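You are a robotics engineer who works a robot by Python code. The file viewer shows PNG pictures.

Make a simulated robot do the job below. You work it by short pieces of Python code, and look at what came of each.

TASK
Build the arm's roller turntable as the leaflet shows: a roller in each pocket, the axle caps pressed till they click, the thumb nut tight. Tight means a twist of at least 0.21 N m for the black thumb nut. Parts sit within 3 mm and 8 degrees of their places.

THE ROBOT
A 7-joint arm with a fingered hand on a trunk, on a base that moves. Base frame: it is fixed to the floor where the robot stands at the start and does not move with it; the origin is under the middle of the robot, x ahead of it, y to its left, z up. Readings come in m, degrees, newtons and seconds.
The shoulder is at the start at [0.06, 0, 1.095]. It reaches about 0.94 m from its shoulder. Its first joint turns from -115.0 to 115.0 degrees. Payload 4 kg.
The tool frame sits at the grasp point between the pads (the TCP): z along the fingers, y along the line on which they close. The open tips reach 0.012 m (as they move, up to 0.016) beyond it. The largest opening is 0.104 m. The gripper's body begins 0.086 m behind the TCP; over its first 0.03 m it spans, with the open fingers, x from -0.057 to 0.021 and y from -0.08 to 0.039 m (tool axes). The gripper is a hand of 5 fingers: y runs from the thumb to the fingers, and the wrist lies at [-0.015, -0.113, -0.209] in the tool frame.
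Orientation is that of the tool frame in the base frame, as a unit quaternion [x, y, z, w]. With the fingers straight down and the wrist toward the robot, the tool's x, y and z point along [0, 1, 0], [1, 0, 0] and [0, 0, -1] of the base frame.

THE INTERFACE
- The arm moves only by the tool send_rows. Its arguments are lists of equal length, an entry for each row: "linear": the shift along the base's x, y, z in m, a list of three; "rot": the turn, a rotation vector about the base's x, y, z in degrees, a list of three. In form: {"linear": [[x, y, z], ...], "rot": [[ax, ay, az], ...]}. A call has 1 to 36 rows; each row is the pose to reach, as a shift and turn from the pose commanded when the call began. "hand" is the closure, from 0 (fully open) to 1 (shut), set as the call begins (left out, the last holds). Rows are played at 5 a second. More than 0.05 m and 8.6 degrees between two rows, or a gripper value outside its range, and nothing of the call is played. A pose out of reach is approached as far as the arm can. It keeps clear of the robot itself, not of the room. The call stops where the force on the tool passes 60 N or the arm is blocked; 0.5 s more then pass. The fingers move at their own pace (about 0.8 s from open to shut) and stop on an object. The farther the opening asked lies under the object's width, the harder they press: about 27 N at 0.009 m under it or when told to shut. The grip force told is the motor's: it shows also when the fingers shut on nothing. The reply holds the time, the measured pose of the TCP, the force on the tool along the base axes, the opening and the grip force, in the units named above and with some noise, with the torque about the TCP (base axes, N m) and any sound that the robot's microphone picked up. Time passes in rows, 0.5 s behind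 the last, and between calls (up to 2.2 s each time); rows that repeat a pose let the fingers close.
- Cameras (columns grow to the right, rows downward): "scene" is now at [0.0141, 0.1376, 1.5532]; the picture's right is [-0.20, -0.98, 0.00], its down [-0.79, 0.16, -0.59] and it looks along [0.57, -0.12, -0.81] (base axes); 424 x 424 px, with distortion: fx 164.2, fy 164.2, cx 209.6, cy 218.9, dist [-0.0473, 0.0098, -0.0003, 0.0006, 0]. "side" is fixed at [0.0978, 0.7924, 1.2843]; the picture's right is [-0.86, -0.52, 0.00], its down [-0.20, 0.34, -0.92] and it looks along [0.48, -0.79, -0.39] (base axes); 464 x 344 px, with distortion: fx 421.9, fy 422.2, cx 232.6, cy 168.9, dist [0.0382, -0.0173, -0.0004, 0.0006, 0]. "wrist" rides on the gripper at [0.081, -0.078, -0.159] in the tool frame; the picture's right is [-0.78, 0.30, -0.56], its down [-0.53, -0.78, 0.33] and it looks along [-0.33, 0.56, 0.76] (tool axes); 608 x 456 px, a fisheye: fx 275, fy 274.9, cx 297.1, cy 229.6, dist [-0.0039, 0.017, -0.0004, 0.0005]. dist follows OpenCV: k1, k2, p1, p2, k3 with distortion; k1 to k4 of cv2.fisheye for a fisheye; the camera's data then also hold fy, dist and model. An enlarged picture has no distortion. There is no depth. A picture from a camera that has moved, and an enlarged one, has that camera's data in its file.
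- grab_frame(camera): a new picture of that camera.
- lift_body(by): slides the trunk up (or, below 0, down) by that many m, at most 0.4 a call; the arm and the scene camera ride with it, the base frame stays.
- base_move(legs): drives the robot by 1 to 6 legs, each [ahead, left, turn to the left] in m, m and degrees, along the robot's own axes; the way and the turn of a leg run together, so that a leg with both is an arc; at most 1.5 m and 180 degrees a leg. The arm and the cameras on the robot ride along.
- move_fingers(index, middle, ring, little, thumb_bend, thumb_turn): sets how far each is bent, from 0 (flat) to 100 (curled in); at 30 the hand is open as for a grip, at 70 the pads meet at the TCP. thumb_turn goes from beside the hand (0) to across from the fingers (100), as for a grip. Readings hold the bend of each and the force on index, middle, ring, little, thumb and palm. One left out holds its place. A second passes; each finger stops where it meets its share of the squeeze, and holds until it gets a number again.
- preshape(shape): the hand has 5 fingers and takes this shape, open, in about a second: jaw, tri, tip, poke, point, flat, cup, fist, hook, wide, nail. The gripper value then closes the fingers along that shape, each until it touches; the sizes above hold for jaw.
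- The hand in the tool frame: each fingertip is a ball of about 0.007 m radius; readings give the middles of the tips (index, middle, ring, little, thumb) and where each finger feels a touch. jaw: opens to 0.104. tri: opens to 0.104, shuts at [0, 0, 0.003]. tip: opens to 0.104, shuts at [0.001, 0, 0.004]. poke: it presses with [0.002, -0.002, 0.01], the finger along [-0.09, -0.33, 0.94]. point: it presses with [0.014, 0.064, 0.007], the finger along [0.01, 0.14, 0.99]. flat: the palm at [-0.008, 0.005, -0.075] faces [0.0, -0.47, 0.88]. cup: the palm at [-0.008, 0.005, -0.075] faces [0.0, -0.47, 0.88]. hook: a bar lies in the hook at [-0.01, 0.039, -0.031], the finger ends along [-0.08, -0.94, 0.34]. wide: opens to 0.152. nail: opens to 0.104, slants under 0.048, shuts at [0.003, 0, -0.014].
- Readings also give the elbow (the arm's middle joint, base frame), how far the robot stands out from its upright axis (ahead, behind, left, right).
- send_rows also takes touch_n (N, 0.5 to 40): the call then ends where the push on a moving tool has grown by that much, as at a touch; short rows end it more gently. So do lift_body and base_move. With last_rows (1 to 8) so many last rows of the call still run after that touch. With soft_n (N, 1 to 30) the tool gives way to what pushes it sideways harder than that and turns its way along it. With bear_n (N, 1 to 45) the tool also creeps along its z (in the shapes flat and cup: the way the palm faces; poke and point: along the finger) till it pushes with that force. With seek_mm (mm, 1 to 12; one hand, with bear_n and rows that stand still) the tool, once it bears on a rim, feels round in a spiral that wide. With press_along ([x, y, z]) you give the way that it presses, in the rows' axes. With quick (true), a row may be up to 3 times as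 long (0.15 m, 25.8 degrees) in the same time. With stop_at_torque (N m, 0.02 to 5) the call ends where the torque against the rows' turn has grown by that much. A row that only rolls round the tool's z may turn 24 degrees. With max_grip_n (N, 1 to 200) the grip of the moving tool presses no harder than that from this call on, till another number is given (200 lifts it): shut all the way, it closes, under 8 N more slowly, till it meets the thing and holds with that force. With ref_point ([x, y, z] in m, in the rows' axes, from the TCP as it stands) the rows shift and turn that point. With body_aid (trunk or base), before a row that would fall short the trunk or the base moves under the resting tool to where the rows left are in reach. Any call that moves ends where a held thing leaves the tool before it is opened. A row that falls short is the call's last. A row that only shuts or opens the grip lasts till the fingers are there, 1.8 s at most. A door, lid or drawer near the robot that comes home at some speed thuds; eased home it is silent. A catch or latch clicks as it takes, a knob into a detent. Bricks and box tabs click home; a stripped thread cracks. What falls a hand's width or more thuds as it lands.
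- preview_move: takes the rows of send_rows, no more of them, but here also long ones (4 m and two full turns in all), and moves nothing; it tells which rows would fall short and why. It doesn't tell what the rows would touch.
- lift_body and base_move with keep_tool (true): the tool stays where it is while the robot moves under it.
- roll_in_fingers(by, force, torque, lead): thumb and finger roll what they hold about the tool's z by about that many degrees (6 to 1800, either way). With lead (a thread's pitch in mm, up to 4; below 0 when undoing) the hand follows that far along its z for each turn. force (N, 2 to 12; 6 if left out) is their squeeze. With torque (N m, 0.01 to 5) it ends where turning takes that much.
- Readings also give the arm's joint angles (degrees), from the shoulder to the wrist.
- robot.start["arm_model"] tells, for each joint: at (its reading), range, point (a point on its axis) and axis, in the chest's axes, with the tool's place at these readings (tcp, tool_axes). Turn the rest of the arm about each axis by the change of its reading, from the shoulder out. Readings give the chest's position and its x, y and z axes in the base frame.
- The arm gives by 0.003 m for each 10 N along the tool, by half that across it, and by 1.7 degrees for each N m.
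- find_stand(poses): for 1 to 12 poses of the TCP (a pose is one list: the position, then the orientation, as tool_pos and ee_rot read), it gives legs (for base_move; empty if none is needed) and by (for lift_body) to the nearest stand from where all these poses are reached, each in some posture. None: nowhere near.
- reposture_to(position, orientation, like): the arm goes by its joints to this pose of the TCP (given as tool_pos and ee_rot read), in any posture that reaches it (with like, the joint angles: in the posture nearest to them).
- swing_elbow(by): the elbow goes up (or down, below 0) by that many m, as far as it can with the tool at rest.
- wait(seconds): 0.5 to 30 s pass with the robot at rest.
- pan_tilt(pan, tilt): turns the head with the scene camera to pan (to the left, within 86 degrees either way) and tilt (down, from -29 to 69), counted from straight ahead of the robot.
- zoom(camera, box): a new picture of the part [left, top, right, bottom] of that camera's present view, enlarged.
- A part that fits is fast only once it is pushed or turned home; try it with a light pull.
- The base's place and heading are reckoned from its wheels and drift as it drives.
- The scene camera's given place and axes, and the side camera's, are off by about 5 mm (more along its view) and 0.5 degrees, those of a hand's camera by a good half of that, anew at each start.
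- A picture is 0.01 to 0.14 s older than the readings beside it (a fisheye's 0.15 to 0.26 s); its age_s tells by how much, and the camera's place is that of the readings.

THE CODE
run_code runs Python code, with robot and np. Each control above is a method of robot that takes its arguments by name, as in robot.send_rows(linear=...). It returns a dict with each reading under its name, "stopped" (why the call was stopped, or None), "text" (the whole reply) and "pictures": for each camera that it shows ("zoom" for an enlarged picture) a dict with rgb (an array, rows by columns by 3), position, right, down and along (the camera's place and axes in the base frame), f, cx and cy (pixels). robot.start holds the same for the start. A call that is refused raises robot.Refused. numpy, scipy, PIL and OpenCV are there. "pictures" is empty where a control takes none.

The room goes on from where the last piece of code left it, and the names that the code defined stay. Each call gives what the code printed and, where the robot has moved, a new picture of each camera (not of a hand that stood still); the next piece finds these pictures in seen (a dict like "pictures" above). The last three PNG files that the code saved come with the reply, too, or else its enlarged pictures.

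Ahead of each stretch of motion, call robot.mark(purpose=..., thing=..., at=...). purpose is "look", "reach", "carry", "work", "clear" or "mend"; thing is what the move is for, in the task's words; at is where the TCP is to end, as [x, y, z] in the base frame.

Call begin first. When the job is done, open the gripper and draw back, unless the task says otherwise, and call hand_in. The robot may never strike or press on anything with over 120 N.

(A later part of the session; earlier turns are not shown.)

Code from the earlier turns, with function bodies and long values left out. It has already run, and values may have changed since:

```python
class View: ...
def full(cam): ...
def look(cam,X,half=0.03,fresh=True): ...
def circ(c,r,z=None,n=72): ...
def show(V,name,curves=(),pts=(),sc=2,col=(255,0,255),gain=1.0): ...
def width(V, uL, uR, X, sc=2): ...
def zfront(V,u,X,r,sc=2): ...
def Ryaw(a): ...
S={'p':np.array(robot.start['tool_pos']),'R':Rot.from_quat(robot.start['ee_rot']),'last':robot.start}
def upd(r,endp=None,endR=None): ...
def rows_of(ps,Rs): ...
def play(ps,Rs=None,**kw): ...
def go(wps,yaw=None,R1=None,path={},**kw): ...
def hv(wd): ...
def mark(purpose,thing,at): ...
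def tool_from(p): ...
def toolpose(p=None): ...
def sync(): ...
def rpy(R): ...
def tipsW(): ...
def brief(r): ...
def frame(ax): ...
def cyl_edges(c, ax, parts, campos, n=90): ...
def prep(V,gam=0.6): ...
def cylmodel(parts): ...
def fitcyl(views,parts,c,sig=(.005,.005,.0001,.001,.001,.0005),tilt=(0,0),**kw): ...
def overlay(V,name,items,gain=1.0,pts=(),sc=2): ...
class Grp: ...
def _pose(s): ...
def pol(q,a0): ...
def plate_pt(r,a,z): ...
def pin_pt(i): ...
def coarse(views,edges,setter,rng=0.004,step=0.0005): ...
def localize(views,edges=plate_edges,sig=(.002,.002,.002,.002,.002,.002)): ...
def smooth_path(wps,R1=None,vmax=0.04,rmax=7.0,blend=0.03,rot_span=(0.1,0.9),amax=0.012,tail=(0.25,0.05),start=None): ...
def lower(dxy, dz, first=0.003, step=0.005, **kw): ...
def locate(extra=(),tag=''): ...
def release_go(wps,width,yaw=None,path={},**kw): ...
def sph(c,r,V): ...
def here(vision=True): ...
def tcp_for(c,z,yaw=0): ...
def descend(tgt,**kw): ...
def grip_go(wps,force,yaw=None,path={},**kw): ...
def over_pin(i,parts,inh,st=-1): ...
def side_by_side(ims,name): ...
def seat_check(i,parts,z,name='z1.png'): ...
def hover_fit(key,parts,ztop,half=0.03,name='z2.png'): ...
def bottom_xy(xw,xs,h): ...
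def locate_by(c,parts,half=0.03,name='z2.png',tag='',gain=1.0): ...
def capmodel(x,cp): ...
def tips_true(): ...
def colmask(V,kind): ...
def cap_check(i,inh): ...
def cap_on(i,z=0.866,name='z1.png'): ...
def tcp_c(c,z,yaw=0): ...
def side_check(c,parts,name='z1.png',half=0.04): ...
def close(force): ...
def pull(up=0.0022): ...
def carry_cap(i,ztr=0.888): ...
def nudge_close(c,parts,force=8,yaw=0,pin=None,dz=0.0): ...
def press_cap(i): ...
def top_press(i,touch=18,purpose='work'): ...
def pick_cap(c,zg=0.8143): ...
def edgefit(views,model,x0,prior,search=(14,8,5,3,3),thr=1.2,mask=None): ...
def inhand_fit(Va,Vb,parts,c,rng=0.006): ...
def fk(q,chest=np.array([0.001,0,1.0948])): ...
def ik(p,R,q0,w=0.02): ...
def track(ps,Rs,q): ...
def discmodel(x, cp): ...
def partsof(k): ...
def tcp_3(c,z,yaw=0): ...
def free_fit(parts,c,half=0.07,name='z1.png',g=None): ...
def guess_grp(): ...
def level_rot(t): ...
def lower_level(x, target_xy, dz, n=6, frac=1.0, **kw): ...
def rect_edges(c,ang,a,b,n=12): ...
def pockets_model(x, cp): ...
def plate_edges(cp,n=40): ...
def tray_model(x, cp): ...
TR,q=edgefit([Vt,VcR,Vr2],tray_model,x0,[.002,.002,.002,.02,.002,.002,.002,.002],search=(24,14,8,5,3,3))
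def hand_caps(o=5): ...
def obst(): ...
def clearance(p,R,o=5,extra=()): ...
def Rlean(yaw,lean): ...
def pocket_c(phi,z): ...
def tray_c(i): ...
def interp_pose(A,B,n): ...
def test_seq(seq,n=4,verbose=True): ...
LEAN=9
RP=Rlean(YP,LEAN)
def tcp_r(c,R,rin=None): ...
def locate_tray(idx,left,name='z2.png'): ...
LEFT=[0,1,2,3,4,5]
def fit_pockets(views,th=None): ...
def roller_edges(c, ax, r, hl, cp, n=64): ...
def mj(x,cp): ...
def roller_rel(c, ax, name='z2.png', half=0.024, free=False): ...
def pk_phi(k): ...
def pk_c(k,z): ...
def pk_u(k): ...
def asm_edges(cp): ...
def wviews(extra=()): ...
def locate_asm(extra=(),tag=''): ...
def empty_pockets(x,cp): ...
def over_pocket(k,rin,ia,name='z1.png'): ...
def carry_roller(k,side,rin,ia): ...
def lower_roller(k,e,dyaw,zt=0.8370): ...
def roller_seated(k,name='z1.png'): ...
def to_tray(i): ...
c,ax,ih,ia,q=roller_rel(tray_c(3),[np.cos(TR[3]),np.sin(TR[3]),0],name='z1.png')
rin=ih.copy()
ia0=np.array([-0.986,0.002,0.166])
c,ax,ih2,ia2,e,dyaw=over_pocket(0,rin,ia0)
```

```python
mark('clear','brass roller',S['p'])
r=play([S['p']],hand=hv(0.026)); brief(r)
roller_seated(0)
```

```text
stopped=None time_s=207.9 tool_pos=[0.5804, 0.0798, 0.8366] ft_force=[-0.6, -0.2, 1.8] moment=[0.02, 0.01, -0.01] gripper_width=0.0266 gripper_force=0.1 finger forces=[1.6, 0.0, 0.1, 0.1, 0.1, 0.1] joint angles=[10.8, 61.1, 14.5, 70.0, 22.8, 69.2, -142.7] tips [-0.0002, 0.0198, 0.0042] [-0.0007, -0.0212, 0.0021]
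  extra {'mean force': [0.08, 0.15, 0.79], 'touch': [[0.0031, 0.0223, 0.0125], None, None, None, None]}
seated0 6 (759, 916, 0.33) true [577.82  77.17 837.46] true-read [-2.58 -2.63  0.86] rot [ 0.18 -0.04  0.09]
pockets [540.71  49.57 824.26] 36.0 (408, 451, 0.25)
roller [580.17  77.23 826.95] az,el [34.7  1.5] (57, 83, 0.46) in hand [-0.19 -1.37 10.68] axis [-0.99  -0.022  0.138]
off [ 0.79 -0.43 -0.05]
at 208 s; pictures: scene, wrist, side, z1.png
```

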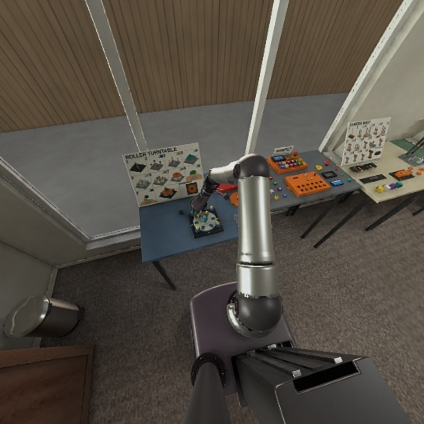

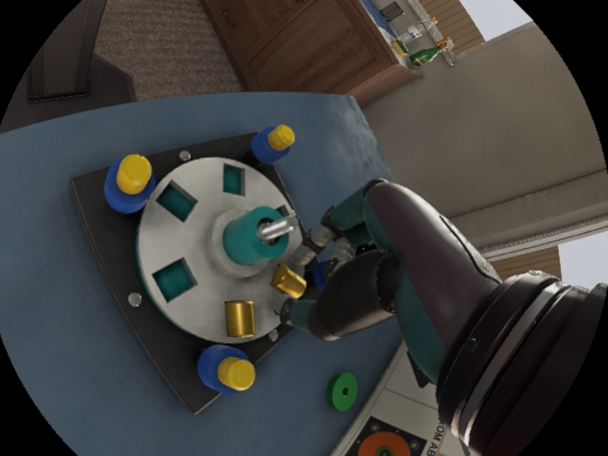

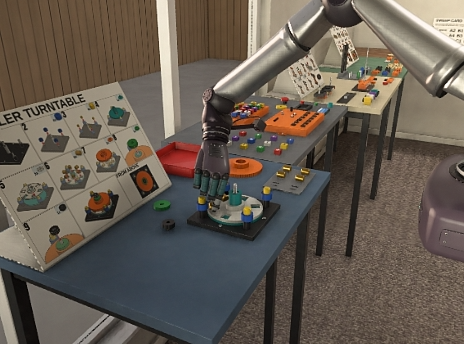

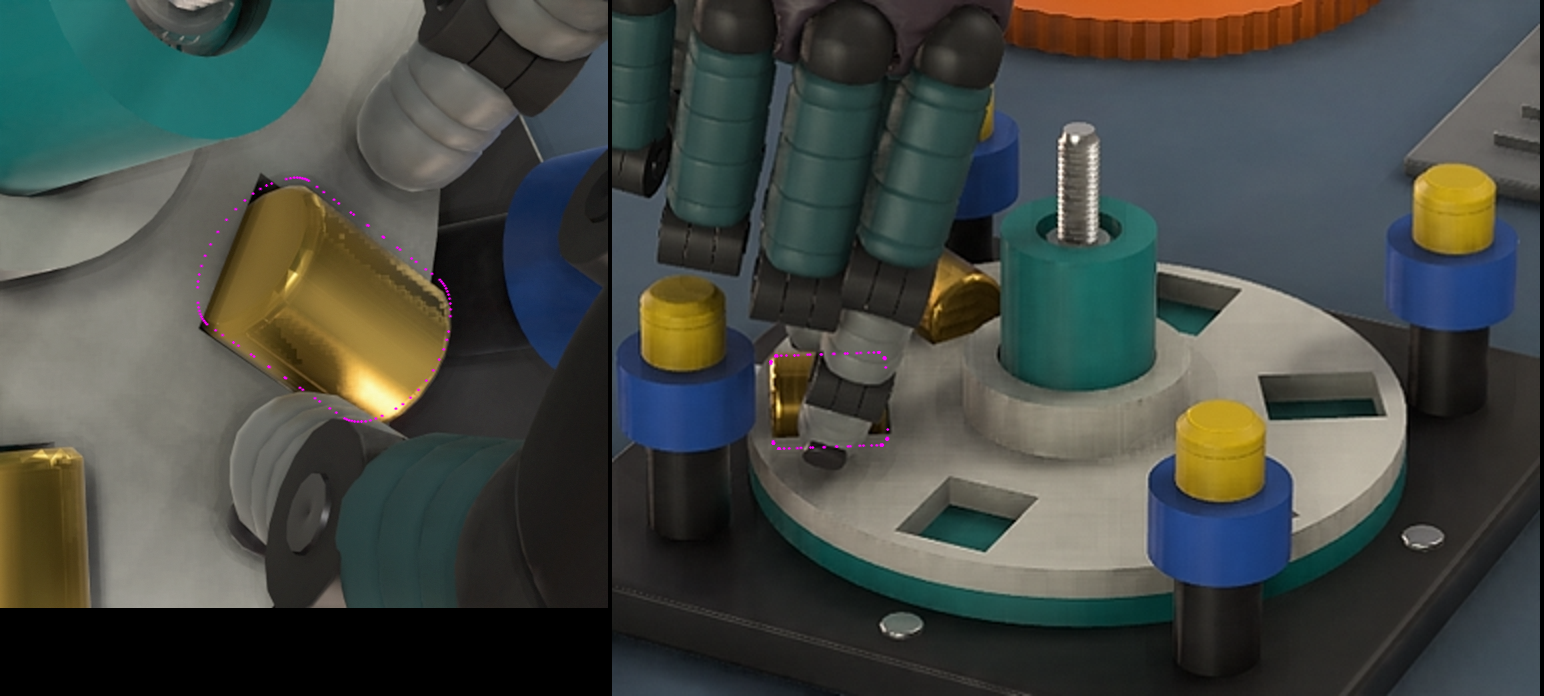

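```python
for k in (1,2,3,4):
    for side in '+-':
        yw=pk_phi(k)+(90 if side=='+' else -90); R=Rlean(yw,LEAN); p=tcp_r(pk_c(k,0.8325),R,np.array([-.0008,-.0006,.005]))
        print(k,side,round(yw),[clearance(p,R,o) for o in (0,3,5)])
print(LEAN,S['last'].get('joint_angles'),[ (j['range']) for j in robot.start['arm_model']['joints']] if 'joints' in robot.start['arm_model'] else robot.start['arm_model'].keys())
```

```text
1 + 186 [(np.float64(7.4), 'index1-blue1'), (np.float64(5.4), 'index1-blue1'), (np.float64(4.0), 'index1-blue1')]
1 - 6 [(np.float64(5.4), 'thumb1-cap1'), (np.float64(3.5), 'thumb1-cap1'), (np.float64(1.9), 'thumb0-blue1')]
2 + 246 [(np.float64(7.0), 'thumb0-blue1'), (np.float64(6.9), 'thumb0-blue1'), (np.float64(6.8), 'thumb0-blue1')]
2 - 66 [(np.float64(4.0), 'index1-blue1'), (np.float64(4.7), 'index1-blue1'), (np.float64(5.3), 'index0-blue1')]
3 + 306 [(np.float64(7.8), 'ring1-cap2'), (np.float64(7.8), 'ring1-cap2'), (np.float64(7.8), 'ring1-cap2')]
3 - 126 [(np.float64(3.1), 'thumb0-blue2'), (np.float64(3.8), 'thumb0-blue2'), (np.float64(4.4), 'thumb0-blue2')]
4 + 366 [(np.float64(7.6), 'index1-blue3'), (np.float64(5.6), 'index1-blue3'), (np.float64(4.2), 'index1-blue3')]
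4 - 186 [(np.float64(5.5), 'thumb1-cap3'), (np.float64(3.5), 'thumb1-cap3'), (np.float64(2.0), 'thumb0-blue3')]
9 None dict_keys(['at', 'range', 'point', 'axis', 'slides', 'tcp', 'tool_axes'])
at 208 s; pictures: none, as the robot has not moved
```

```python
print(robot.start['arm_model']['range'])
print({k:v for k,v in S['last'].items() if k not in ('pictures','text')})
def chain(poses):
    ps=[];Rs=[]; p=S['p']; 
    for (pp,yw) in poses: ps.append(np.array(pp)); Rs.append(Rlean(yw,LEAN))
    return ps,Rs
t=lambda i:tray_c(i)+[0,0,.005]; pk=lambda k:pk_c(k,.837)
A=[(t(4),95),(pk(4),50),(pk(4),6),(t(5),-40),(t(5),-85),(pk(3),-54),(t(1),-85),(pk(2),-114),(t(2),-85),(pk(1),-130),(pk(1),-174)]
B=[(t(4),95),(pk(1),140),(pk(1),186)]
for X in (A,B):
    ps,Rs=chain(X)
    try: print(robot.preview_move(**rows_of(ps,Rs))['text'])
    except Exception as e: print('ERR',e)
```

```text
[[-112.0, 112.0], [-18.0, 155.0], [-147.0, 147.0], [2.0, 152.0], [-164.0, 164.0], [-115.0, 115.0], [-172.0, 172.0]]
{'stopped': None, 'time_s': 207.9, 'tool_pos': [0.5804, 0.0798, 0.8366], 'ee_rot': [-0.307, 0.948, 0.026, 0.076], 'ft_force': [-0.6, -0.2, 1.8], 'mean force': [0.08, 0.15, 0.79], 'moment': [0.02, 0.01, -0.01], 'gripper_width': 0.0266, 'gripper_force': 0.1, 'shape': 'tip', 'bend': [59.0, 93.0, 95.0, 96.0, 59.0, 100.0], 'finger forces': [1.6, 0.0, 0.1, 0.1, 0.1, 0.1], 'fingertips': [[-0.0002, 0.0198, 0.0042], [-0.0087, -0.0043, -0.0473], [-0.025, -0.007, -0.0562], [-0.0365, -0.0076, -0.0622], [-0.0007, -0.0212, 0.0021]], 'touch': [[0.0031, 0.0223, 0.0125], None, None, None, None], 'joint angles': [10.8, 61.1, 14.5, 70.0, 22.8, 69.2, -142.7], 'elbow': [0.361, -0.0575, 1.2664], "joints allow a turn about the tool's z of": [80.0, -90.0], 'trunk travel left (down, up)': [-0.679, 0.311],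 'robot x, y, heading': [-0.0023, -0.0024, -0.2], 'stands out': [0.689, 0.276, 0.276, 0.276], 'chest position': [0.0012, -0.0003, 1.0988], 'chest axes': [[1.0, 0.0, -0.0019], [0.0, 1.0, -0.0005], [0.0019, 0.0005, 1.0]], 'head pan, tilt': [-11.7, 54.1]}
would fall short: row 5, 6, 7, 8, 9, 10, 11 (row 5: joint 6, 7 at its end (1 is at the shoulder); short by 0.002 m and 103.0 degrees; another posture of the arm reaches the last pose; with body_aid the robot looks for a place from which the rows are in reach)
fingertips at the last pose, as now bent (base frame): [[0.516, 0.095, 0.833], [0.54, 0.098, 0.884], [0.542, 0.113, 0.896], [0.542, 0.123, 0.904], [0.557, 0.099, 0.835]]
every row is in reach
fingertips at the last pose, as now bent (base frame): [[0.516, 0.095, 0.833], [0.54, 0.098, 0.884], [0.542, 0.113, 0.896], [0.542, 0.123, 0.904], [0.557, 0.099, 0.835]]
at 208 s; pictures: scene, wrist, side
```

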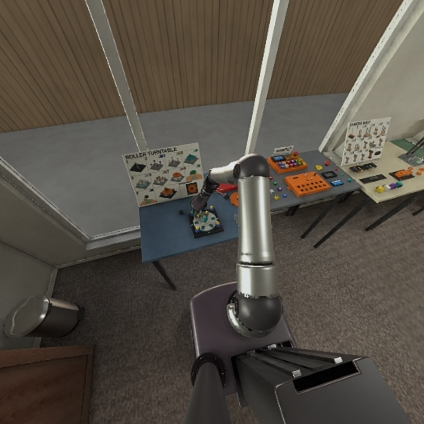

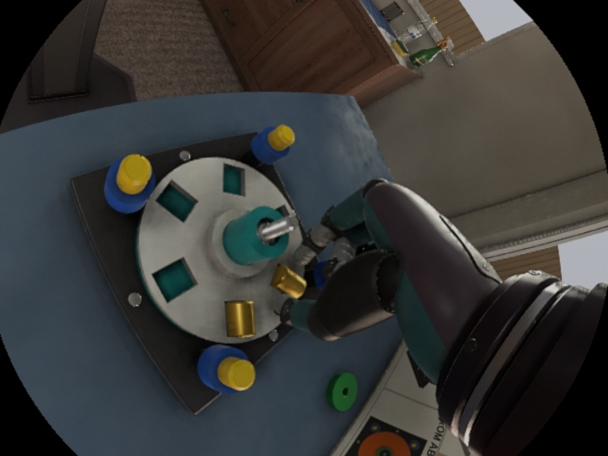

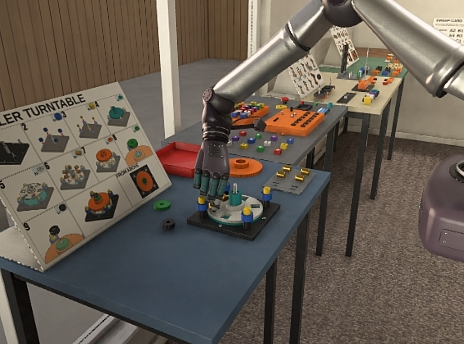

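```python
def yaw_of(R): 
    y=R.apply([0,1,0]); return np.degrees(np.arctan2(y[1],y[0]))
y0=yaw_of(S['R']); print(y0)
def pv_chain(X,y0=None):
    y0=yaw_of(S['R']) if y0 is None else y0
    return robot.preview_move(linear=[(np.array(p)-S['p']).tolist() for p,_ in X],rot=[[0,0,float(y-y0)] for _,y in X])['text'].split('\n')[0]
def dense_chain(X,q0,p0,y0):
    out=[]; q=np.array(q0,float)
    for p,y in X:
        n=max(3,int(abs(y-y0)/10)); T=track([p0+(np.array(p)-p0)*f for f in np.linspace(0,1,n+1)[1:]],[Rlean(y0+(y-y0)*f,LEAN) for f in np.linspace(0,1,n+1)[1:]],q)
        q=T[-1,:7]; p0=np.array(p); y0=y; print(np.round(p,3),y,T[-1].round(1))
A=[(t(4),95),(pk(4),6),(t(5),-85),(pk(3),-54),(t(1),-85),(pk(2),-114),(t(2),-85),(pk(1),-174)]
B=[(t(4),95),(pk(1),186),(t(5),95),(pk(4),6),(t(1),-85),(pk(3),-54),(t(2),-85),(pk(2),-114)]
for X in (A,B):
    print(pv_chain(X)); dense_chain(X,S['last']['joint angles'],S['p'],y0)
```

```text
125.857265213603
every row is in reach
[ 0.486 -0.201  0.818] 95 [  41.2   56.4    6.2   82.2   29.9   65.6 -153.3    0. ]
[0.546 0.002 0.837] 6 [ -16.7   41.4  -18.2  115.5  161.7   13.6 -162.9    0. ]
[ 0.49  -0.251  0.818] -85 [ -9.6  57.1 -36.6  97.1 164.  -29.2 -95.6   0. ]
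[0.502 0.021 0.837] -54 [-47.   50.1 -36.9 108.  157.5 -28.2 -87.5   0. ]
[ 0.539 -0.196  0.818] -85 [-13.4  58.9 -33.3  89.3 164.  -38.5 -90.8   0. ]
[0.497 0.069 0.837] -114 [-23.4  54.5  -7.7  82.1 164.  -75.5 -43.4   0. ]
[ 0.544 -0.246  0.818] -85 [  4.4  55.9 -15.4  85.8 140.9 -42.  -80.6   0. ]
[0.536 0.097 0.837] -174 [  7.2  67.7  31.9  62.4 164.  -92.1  12.    0. ]
every row is in reach
[ 0.486 -0.201  0.818] 95 [  41.2   56.4    6.2   82.2   29.9   65.6 -153.3    0. ]
[0.536 0.097 0.837] 186 [   3.2   65.7   23.5   62.4   -9.2   91.2 -172.     0. ]
[ 0.49  -0.251  0.818] 95 [  47.9   60.9   11.8   73.2   22.    70.2 -150.1    0. ]
[0.546 0.002 0.837] 6 [ 43.6  58.8  55.8 115.5  56.6 -41.5 -95.3   0. ]
[ 0.539 -0.196  0.818] -85 [ 42.7  67.2  50.5  89.3  88.6 -80.4 -56.9   0. ]
[0.502 0.021 0.837] -54 [ 26.   63.2  57.9 108.   83.6 -82.7 -51.1   0. ]
[ 0.544 -0.246  0.818] -85 [ 46.5  67.8  49.6  85.8  87.  -77.7 -62.7   0. ]
[0.497 0.069 0.837] -114 [  15.6   71.5   57.8   82.1  115.9 -100.7  -14.2    0. ]
at 208 s; pictures: scene, wrist, side
```

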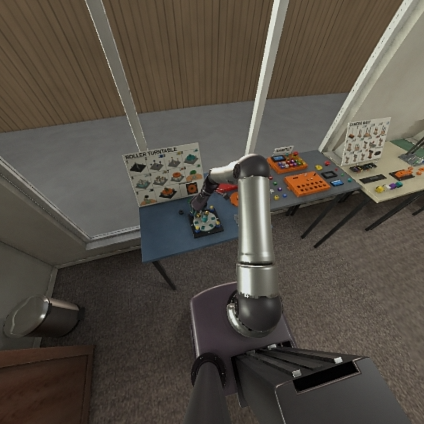

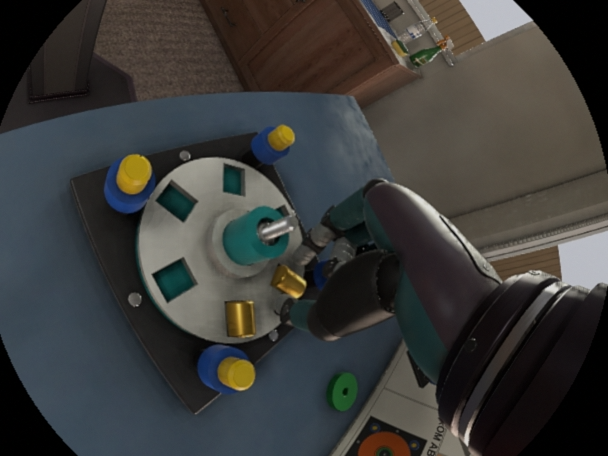

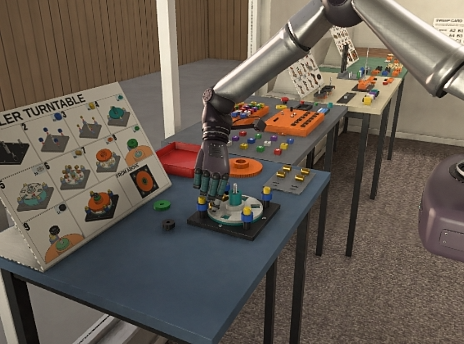

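```python
ih,q=to_tray(4)
```

```text
16 min clear (np.float64(7.7), 'index0-blue0')
stopped=None time_s=212.2 tool_pos=[0.4858, -0.1971, 0.8342] ft_force=[0.6, -1.3, 0.1] moment=[0.02, -0.03, 0.0] gripper_width=0.0271 gripper_force=0.0 finger forces=[0.1, 0.1, 0.0, 0.0, 0.0, 0.0] joint angles=[41.5, 54.6, 6.9, 83.1, 29.5, 66.2, -152.8] tips [-0.0002, 0.0198, 0.0042] [0.0007, -0.0227, 0.0018]
tray [4, 5] (160, 189, 0.41) true [ 484.4405 -199.193   835.7577] true-read [-1.36 -2.09  1.56] rot [ 0.01 -0.01  0.3 ] roller in hand [ 2.49 -1.91 22.14]
at 212 s; pictures: scene, wrist, side, z2.png
```

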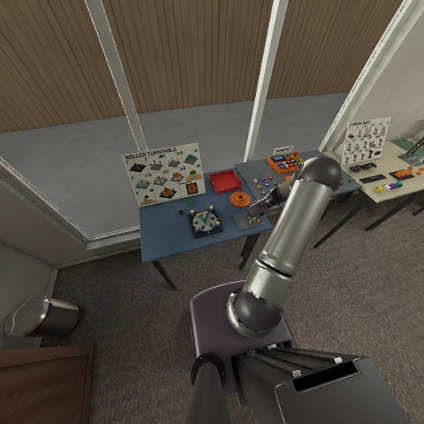

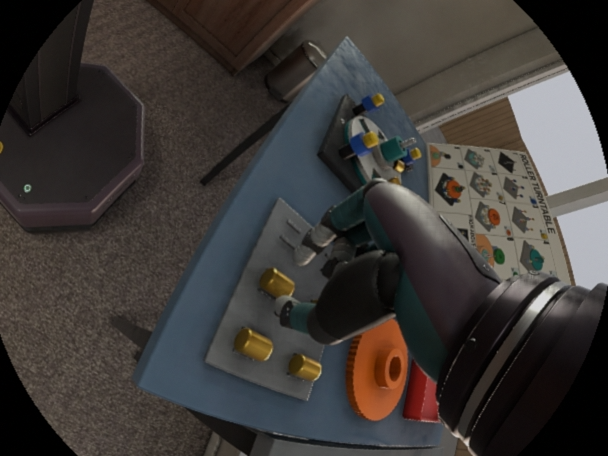

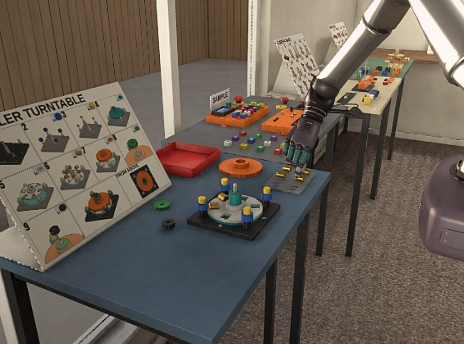

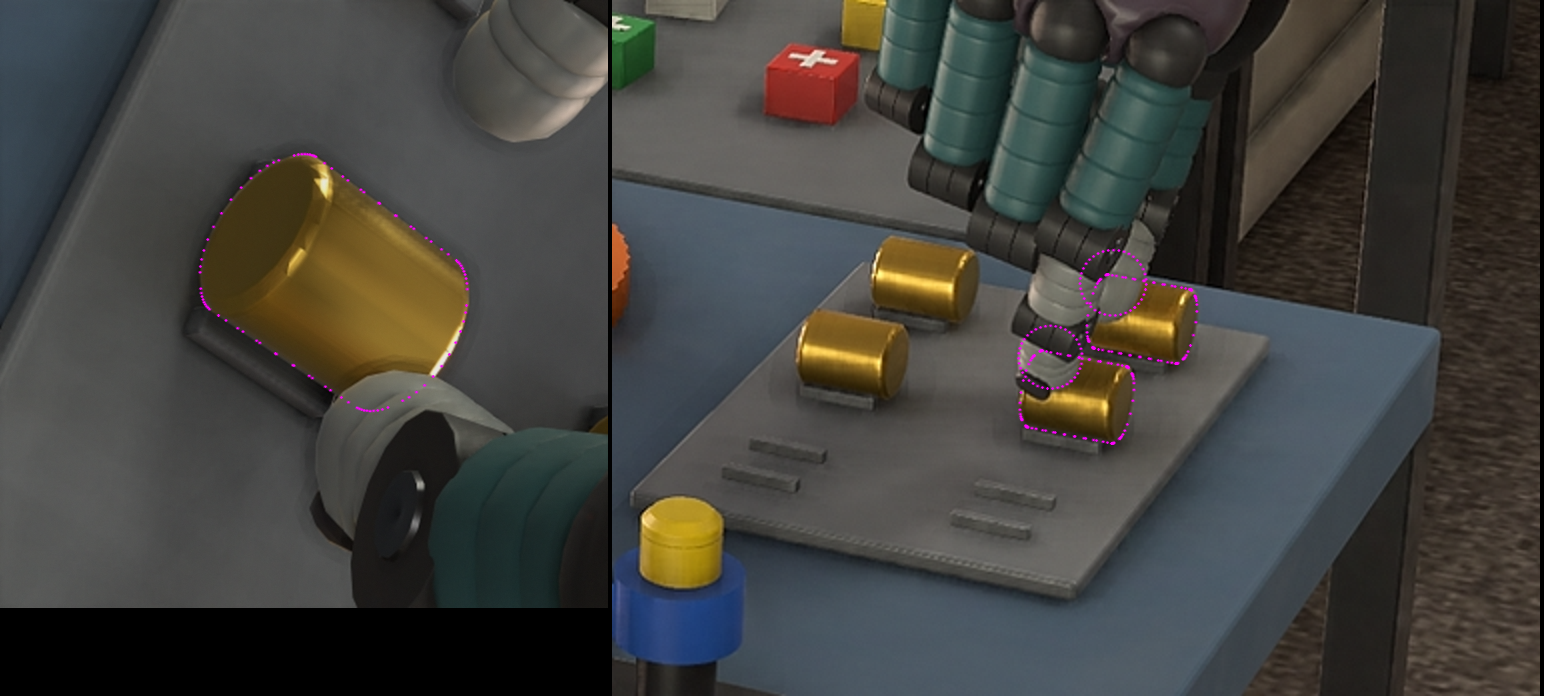

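```python
def pick_roller(i,R,dz=0.0005):
    S['p']=S['true'].copy(); p0=S['p'].copy(); tgt=tcp_r(tray_c(i),R)+[0,0,dz]; d=tgt-p0; print(d*1000)
    mark('reach','brass roller',tgt)
    fs=(.25,.5,.75,.92,.985,1)
    r=play([p0+np.r_[d[:2]*min(1,f*2),d[2]*f] for f in fs],touch_n=4); brief(r)
    ih,q=locate_tray(i,LEFT)
    if r['stopped'] is None and abs(ih[0]+.0008)<.0018 and abs(ih[1]+.0006)<.002 and .0043<ih[2]<.0066:
        r=close(8); locate_tray(i,LEFT)
        c,ax,ih,ia,q=roller_rel(tray_c(i),[np.cos(TR[3]),np.sin(TR[3]),0],name='z1.png'); return ih,ia
    print('NOT closed'); return ih,None
rin,ia0=pick_roller(4,RP)
```

```text
[ -0.4002  -1.274  -16.253 ]
stopped=None time_s=213.8 tool_pos=[0.487, -0.1993, 0.8194] ft_force=[0.3, 1.2, -0.4] moment=[-0.01, -0.01, 0.02] gripper_width=0.0271 gripper_force=0.0 finger forces=[0.0, 0.1, 0.1, 0.1, 0.0, 0.0] joint angles=[41.7, 56.6, 7.1, 82.5, 29.4, 65.0, -153.6] tips [-0.0002, 0.0198, 0.0042] [0.0007, -0.0227, 0.0018]
tray [4, 5] (155, 192, 0.5) true [ 484.1542 -199.9548  820.4278] true-read [-2.85 -0.65  1.03] rot [ 0.11 -0.    0.28] roller in hand [-0.35 -1.14  7.08]
NOT closed
at 214 s; pictures: scene, wrist, side, z2.png
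```

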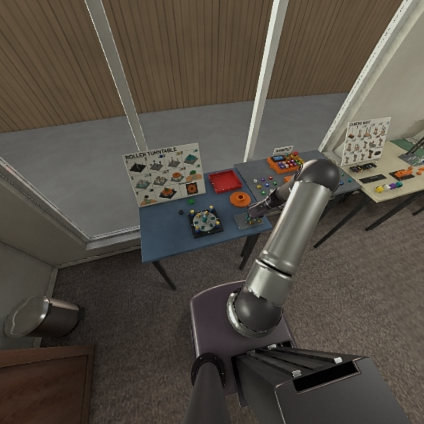

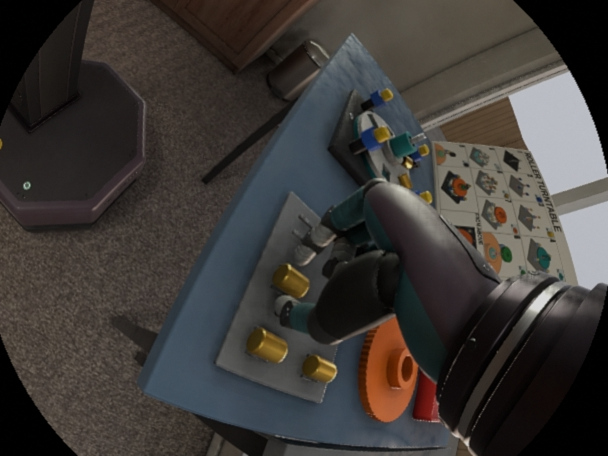

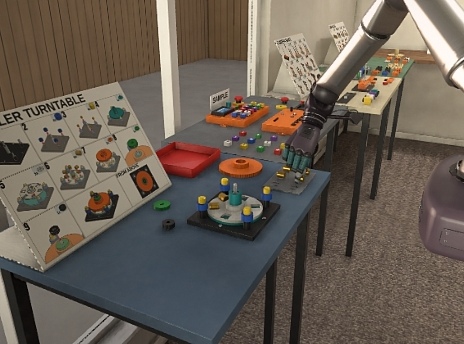

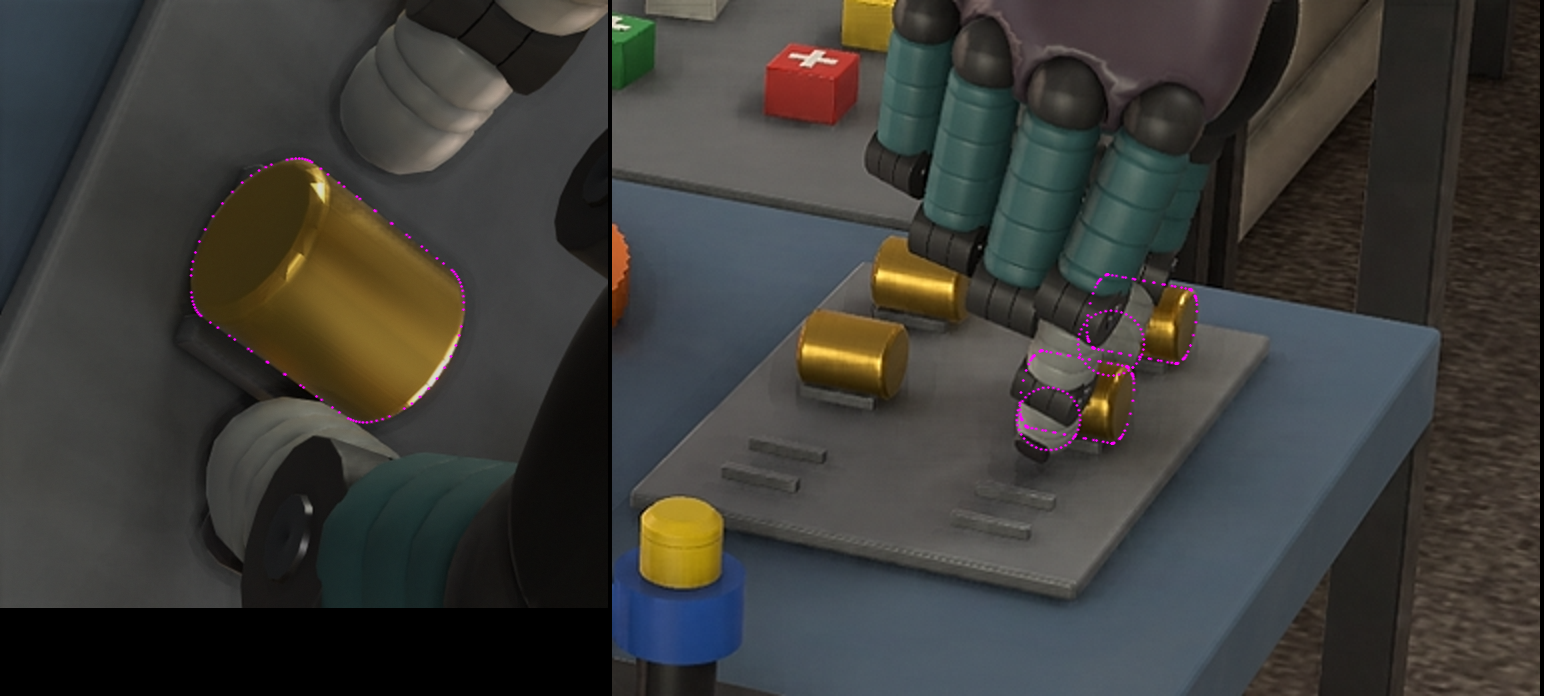

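```python
S['p']=S['true'].copy(); tgt=tcp_r(tray_c(4),RP)-[0,0,.0003]; print((tgt-S['p'])*1000)
mark('reach','brass roller',tgt)
r=play([tgt,tgt],hand=1.0,max_grip_n=7.9); brief(r)
locate_tray(4,LEFT)
c,ax,rin,ia0,q=roller_rel(tray_c(4),[np.cos(TR[3]),np.sin(TR[3]),0],name='z1.png')
```

```text
[-0.1138 -0.5123 -1.7231]
stopped=None time_s=214.9 tool_pos=[0.4851, -0.1998, 0.818] ft_force=[0.4, 1.2, 1.2] moment=[0.06, -0.01, -0.03] gripper_width=0.0113 gripper_force=8.0 finger forces=[7.0, 0.0, 0.1, 0.0, 5.1, 0.0] joint angles=[41.7, 56.8, 7.1, 82.4, 29.4, 65.0, -153.6] tips [0.0016, 0.0124, 0.0032] [-0.0001, -0.0162, 0.0036]
  extra {'touch': [[0.0013, 0.0097, 0.0053], None, None, None, [0.0002, -0.0097, 0.0041]]}
tray [4, 5] (150, 180, 0.4) true [ 484.1943 -200.5103  818.205 ] true-read [-0.91 -0.71  0.21] rot [-0.07  0.02  0.27] roller in hand [-0.74 -0.56  4.89]
roller [ 485.75 -200.94  813.5 ] az,el [5.6 0. ] (78, 83, 0.4) in hand [-0.72 -0.59  4.89] axis [-0.987  0.001  0.164]
at 215 s; pictures: scene, wrist, side, z2.png, z1.png
```

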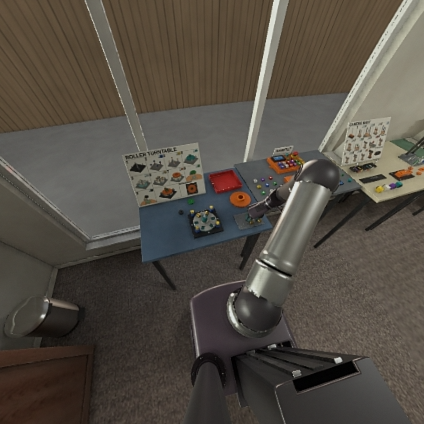

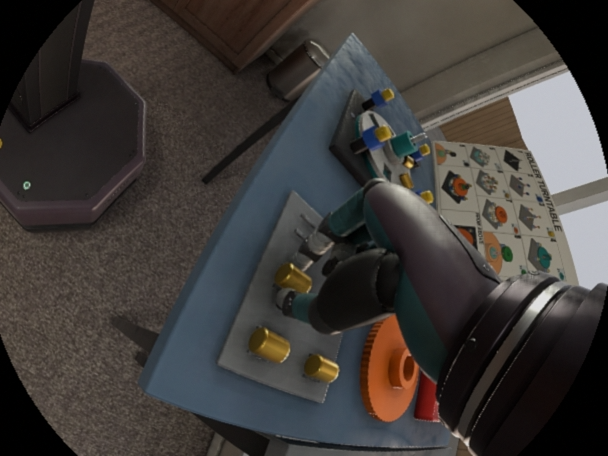

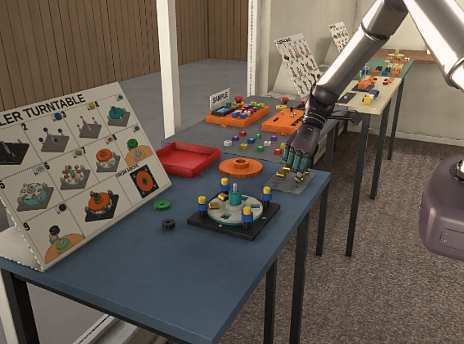

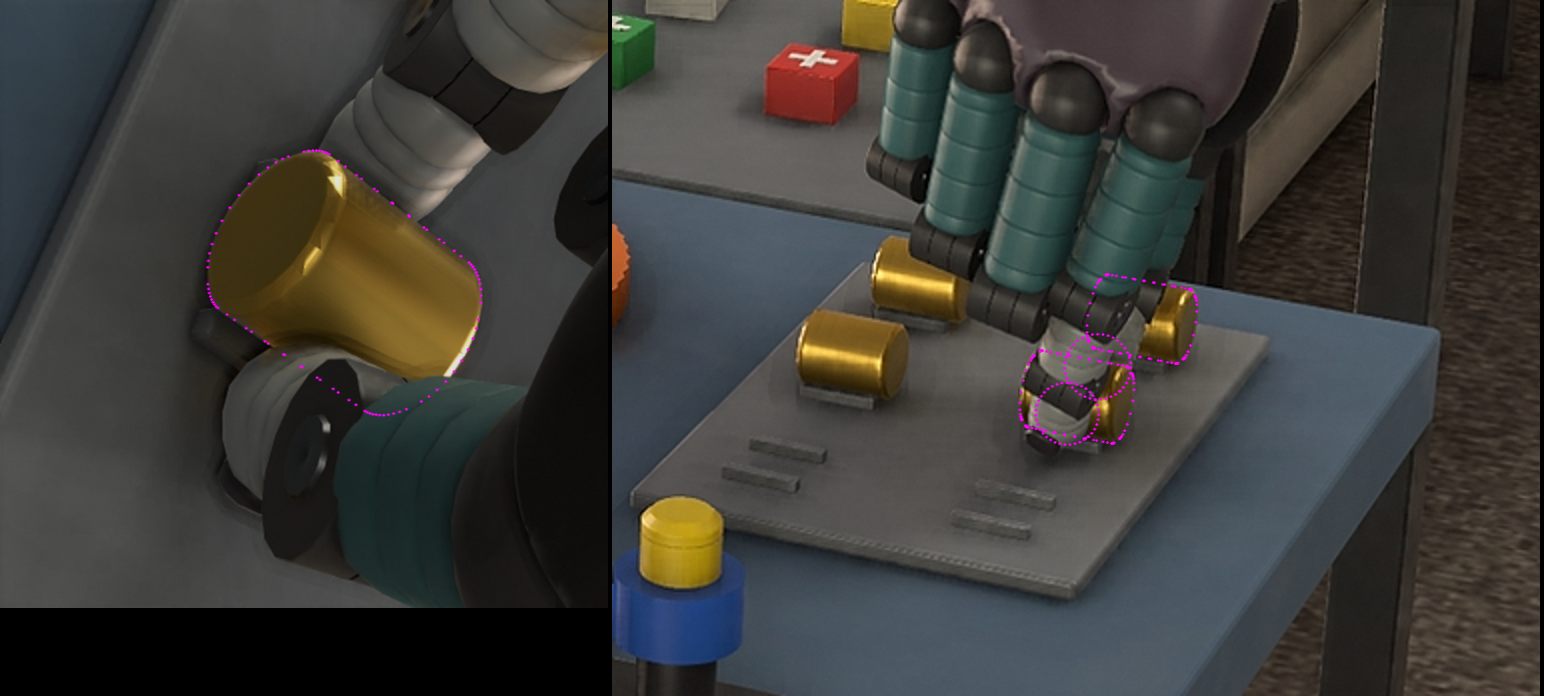

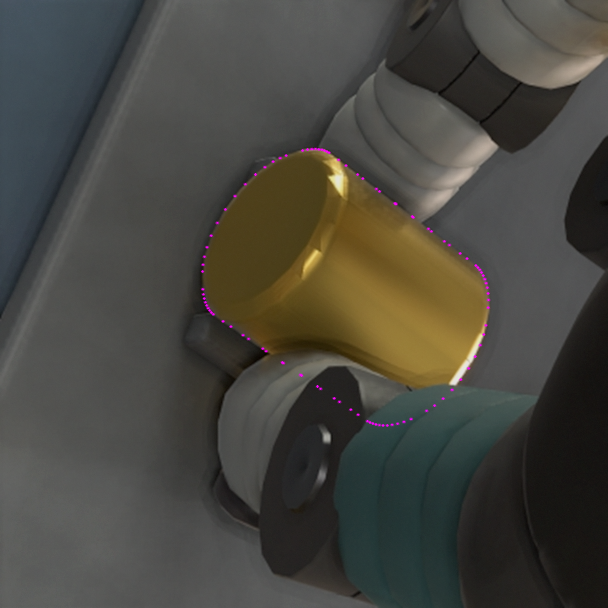

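```python
LEFT.remove(4); S['p']=S['true'].copy()
r=carry_roller(1,'+',rin,ia0)
c,ax,ih2,ia2,e,dyaw=over_pocket(1,rin,ia0)
```

```text
yaw 185.96665046920324 25 min clear (np.float64(9.3), 'index1-blue1')
stopped=None time_s=220.7 tool_pos=[0.5382, 0.0954, 0.8419] ft_force=[-0.4, -0.1, -0.7] moment=[-0.02, 0.02, 0.02] gripper_width=0.0115 gripper_force=7.7 finger forces=[7.9, 0.0, 0.0, 0.1, 8.0, 0.0] joint angles=[6.7, 66.9, 30.1, 62.6, -14.3, 91.9, -169.5] tips [0.0014, 0.0122, 0.0041] [-0.0001, -0.0162, 0.0036]
  extra {'touch': [[0.001, 0.0072, 0.0044], None, None, None, [-0.0012, -0.0116, 0.003]]}
pocket1 6 (717, 903, 0.35) true [536.26  93.48 842.63] true-read [-1.94 -1.92  0.73] rot [-0.02  0.13 -0.01]
pockets [540.72  49.52 824.22] 35.93 (411, 490, 0.27)
roller [537.82  94.85 838.33] az,el [95.4 -0.1] (65, 74, 0.35) in hand [-0.46 -1.71  4.43] axis [-0.985 -0.012  0.17 ]
to go: radial 2.42 tangential 1.80  yaw 0.6  pitch -0.1  bottom over cage 5.11 clear (np.float64(4.6), 'index1-blue1')
at 221 s; pictures: scene, wrist, side, z1.png
```

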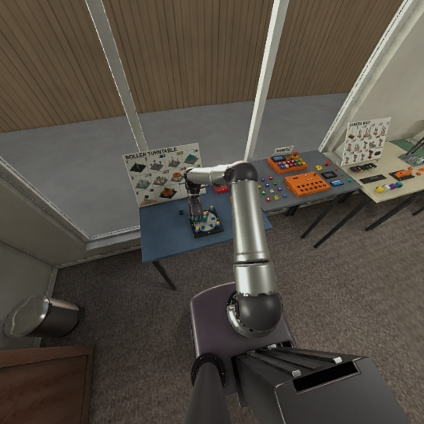

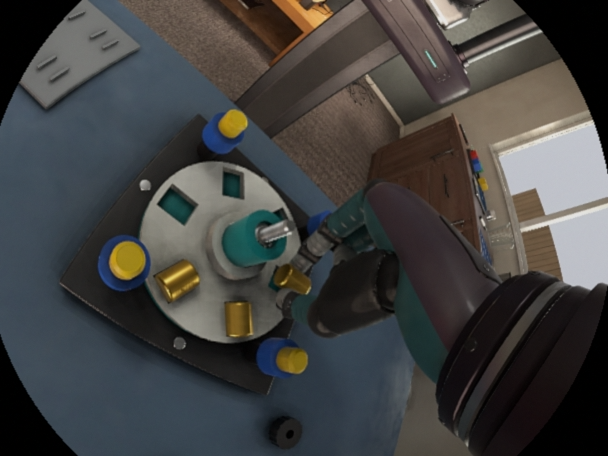

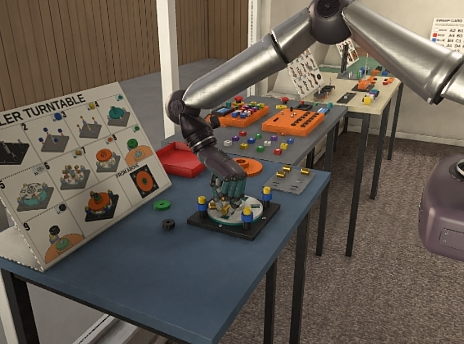

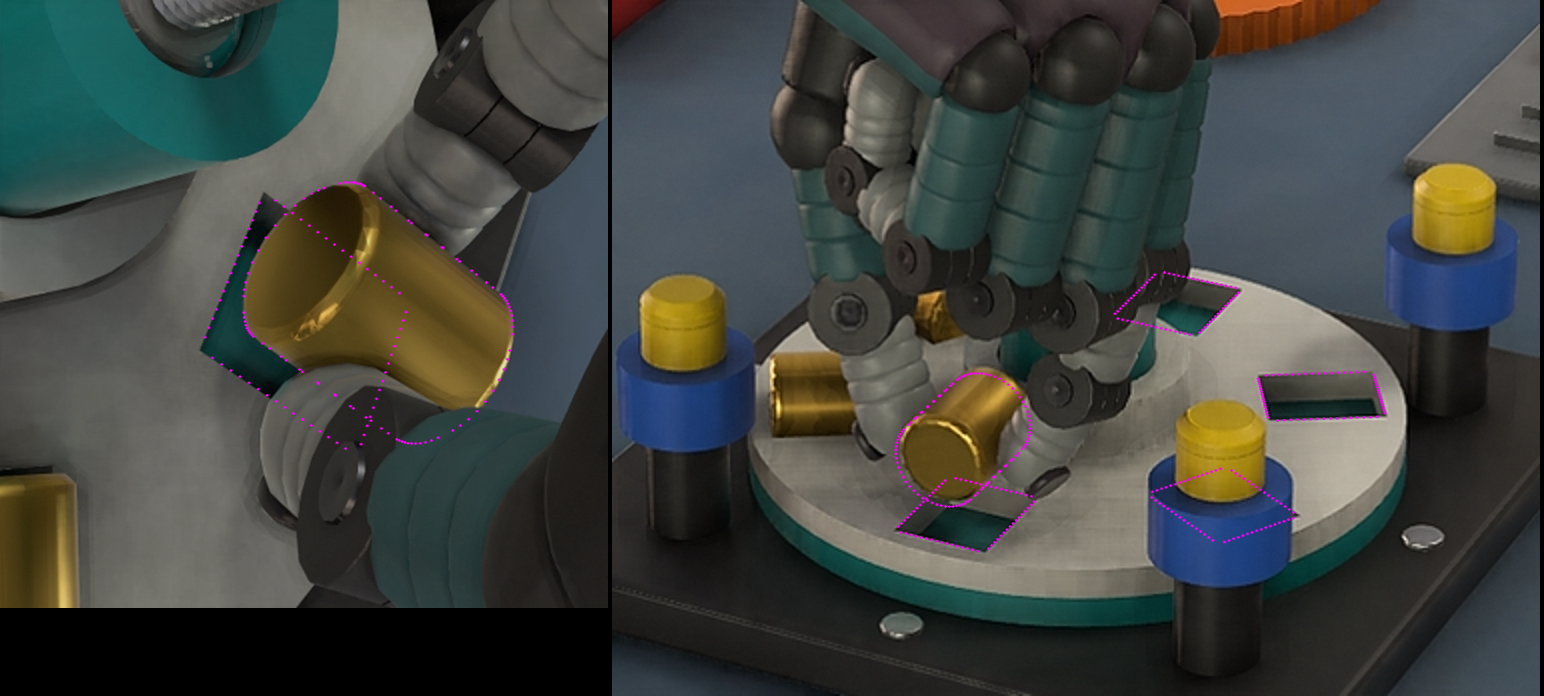

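```python
def roller_joint(c,ax,name='z2.png'):
    Vw=look('wrist',c,0.024,fresh=False); Vw.grp=S['g']; Vs=look('side',c,0.03)
    az=np.arctan2(ax[1],ax[0]); el=np.arcsin(ax[2])
    axis=lambda x:np.array([np.cos(x[3])*np.cos(x[4]),np.sin(x[3])*np.cos(x[4]),np.sin(x[4])])
    m=lambda x,cp: roller_edges(x[:3],axis(x),0,0,cp)
    x,q=edgefit([Vw,Vs],m,np.r_[c,az,el],[.002,.002,.002,.03,.03],search=(8,5,3,3))
    side_by_side([show(Vw,None,curves=[m(x,Vw.pose()[1])[0]],sc=1,gain=1.2),show(Vs,None,curves=[m(x,Vs.pose()[1])[0]],sc=2)],name)
    print('joint',(x[:3]*1000).round(2),np.degrees(x[3:]).round(1),q,'in hand',(S['Rt'].inv().apply(x[:3]-S['true'])*1000).round(2)); return x[:3],axis(x)
c2,ax2=roller_joint(c,ax); e2=pk_c(1,0)-c2; print(e*1000,e2*1000)
```

```text
joint [537.95  94.68 838.55] [95.6 -0.7] (111, 160, 0.54) in hand [-0.31 -1.82  4.19]
[  -2.0441    2.2216 -838.3337] [  -2.1729    2.3895 -838.5475]
at 221 s; pictures: z2.png
```

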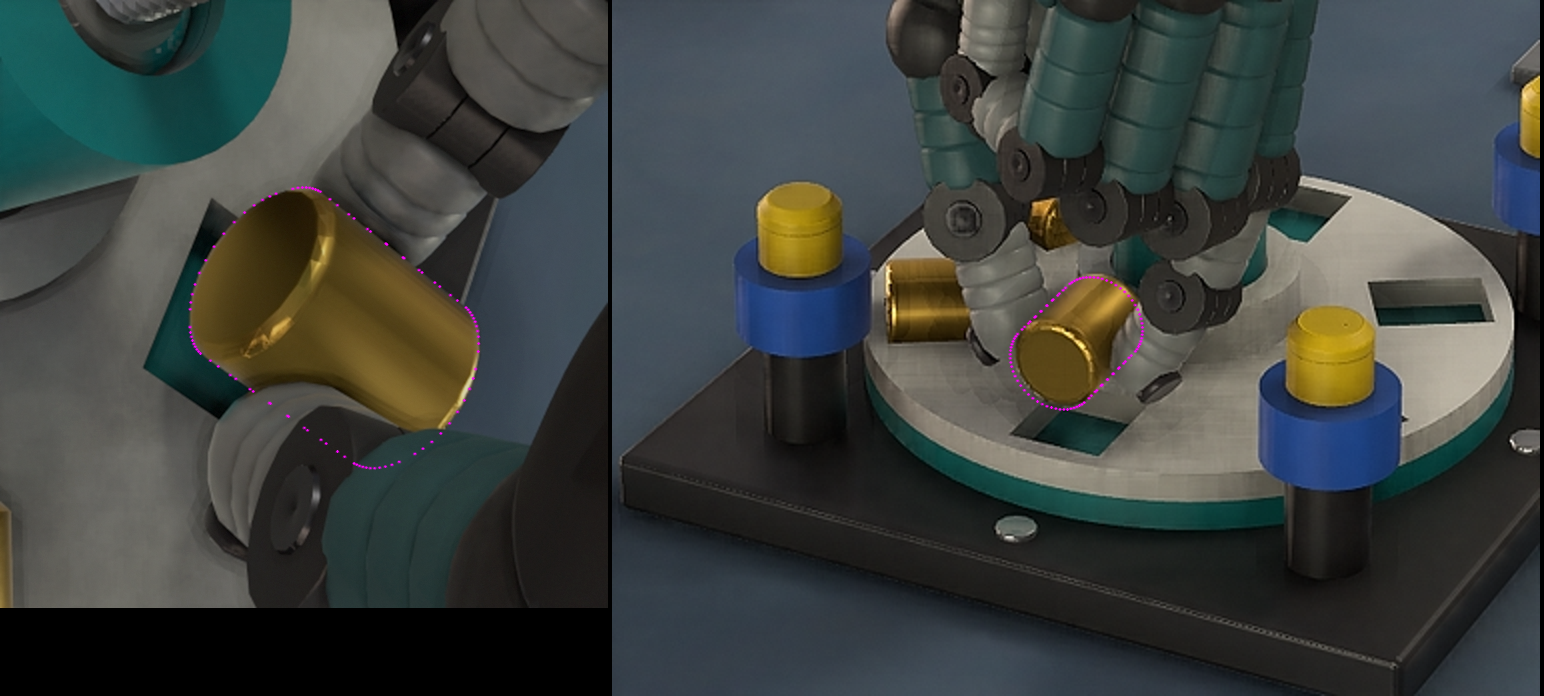

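```python
r=lower_roller(1,(e+e2)/2,dyaw)
c,ax,ih2,ia2,e,dyaw=over_pocket(1,rin,ia0)
```

```text
stopped=stopped in row 5: the force on the tool changed by as much as was asked; the commanded pose now lies on the row's line, as far along as the tool got time_s=223.1 tool_pos=[0.535, 0.0975, 0.8375] ft_force=[0.5, 0.8, -0.5] moment=[0.02, 0.0, 0.04] gripper_width=0.0115 gripper_force=7.7 finger forces=[8.8, 0.1, 0.0, 0.1, 8.2, 0.1] joint angles=[6.6, 67.2, 30.1, 63.0, -14.3, 91.2, -169.2] tips [0.001, 0.0109, 0.003] [-0.0001, -0.0162, 0.0036]
  extra {'touch': [[0.0013, 0.0073, 0.0051], None, None, None, [0.0003, -0.0113, 0.0025]], 'stopped in row 5': "the force on the tool changed by as much as was asked; the commanded pose now lies on the row's line, as far along as the tool got"}
pocket1 6 (722, 915, 0.4) true [533.67  94.83 837.58] true-read [-1.33 -2.67  0.08] rot [0.07 0.19 0.04]
pockets [540.74  49.49 824.19] 35.9 (392, 477, 0.3)
roller [535.44  96.19 833.22] az,el [95.3  0.2] (66, 76, 0.36) in hand [-0.42 -1.91  4.49] axis [-0.986 -0.013  0.166]
to go: radial 0.80 tangential -0.47  yaw 0.6  pitch 0.2  bottom over cage 0.03 clear (np.float64(3.1), 'index1-blue1')
at 223 s; pictures: scene, wrist, side, z1.png
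```

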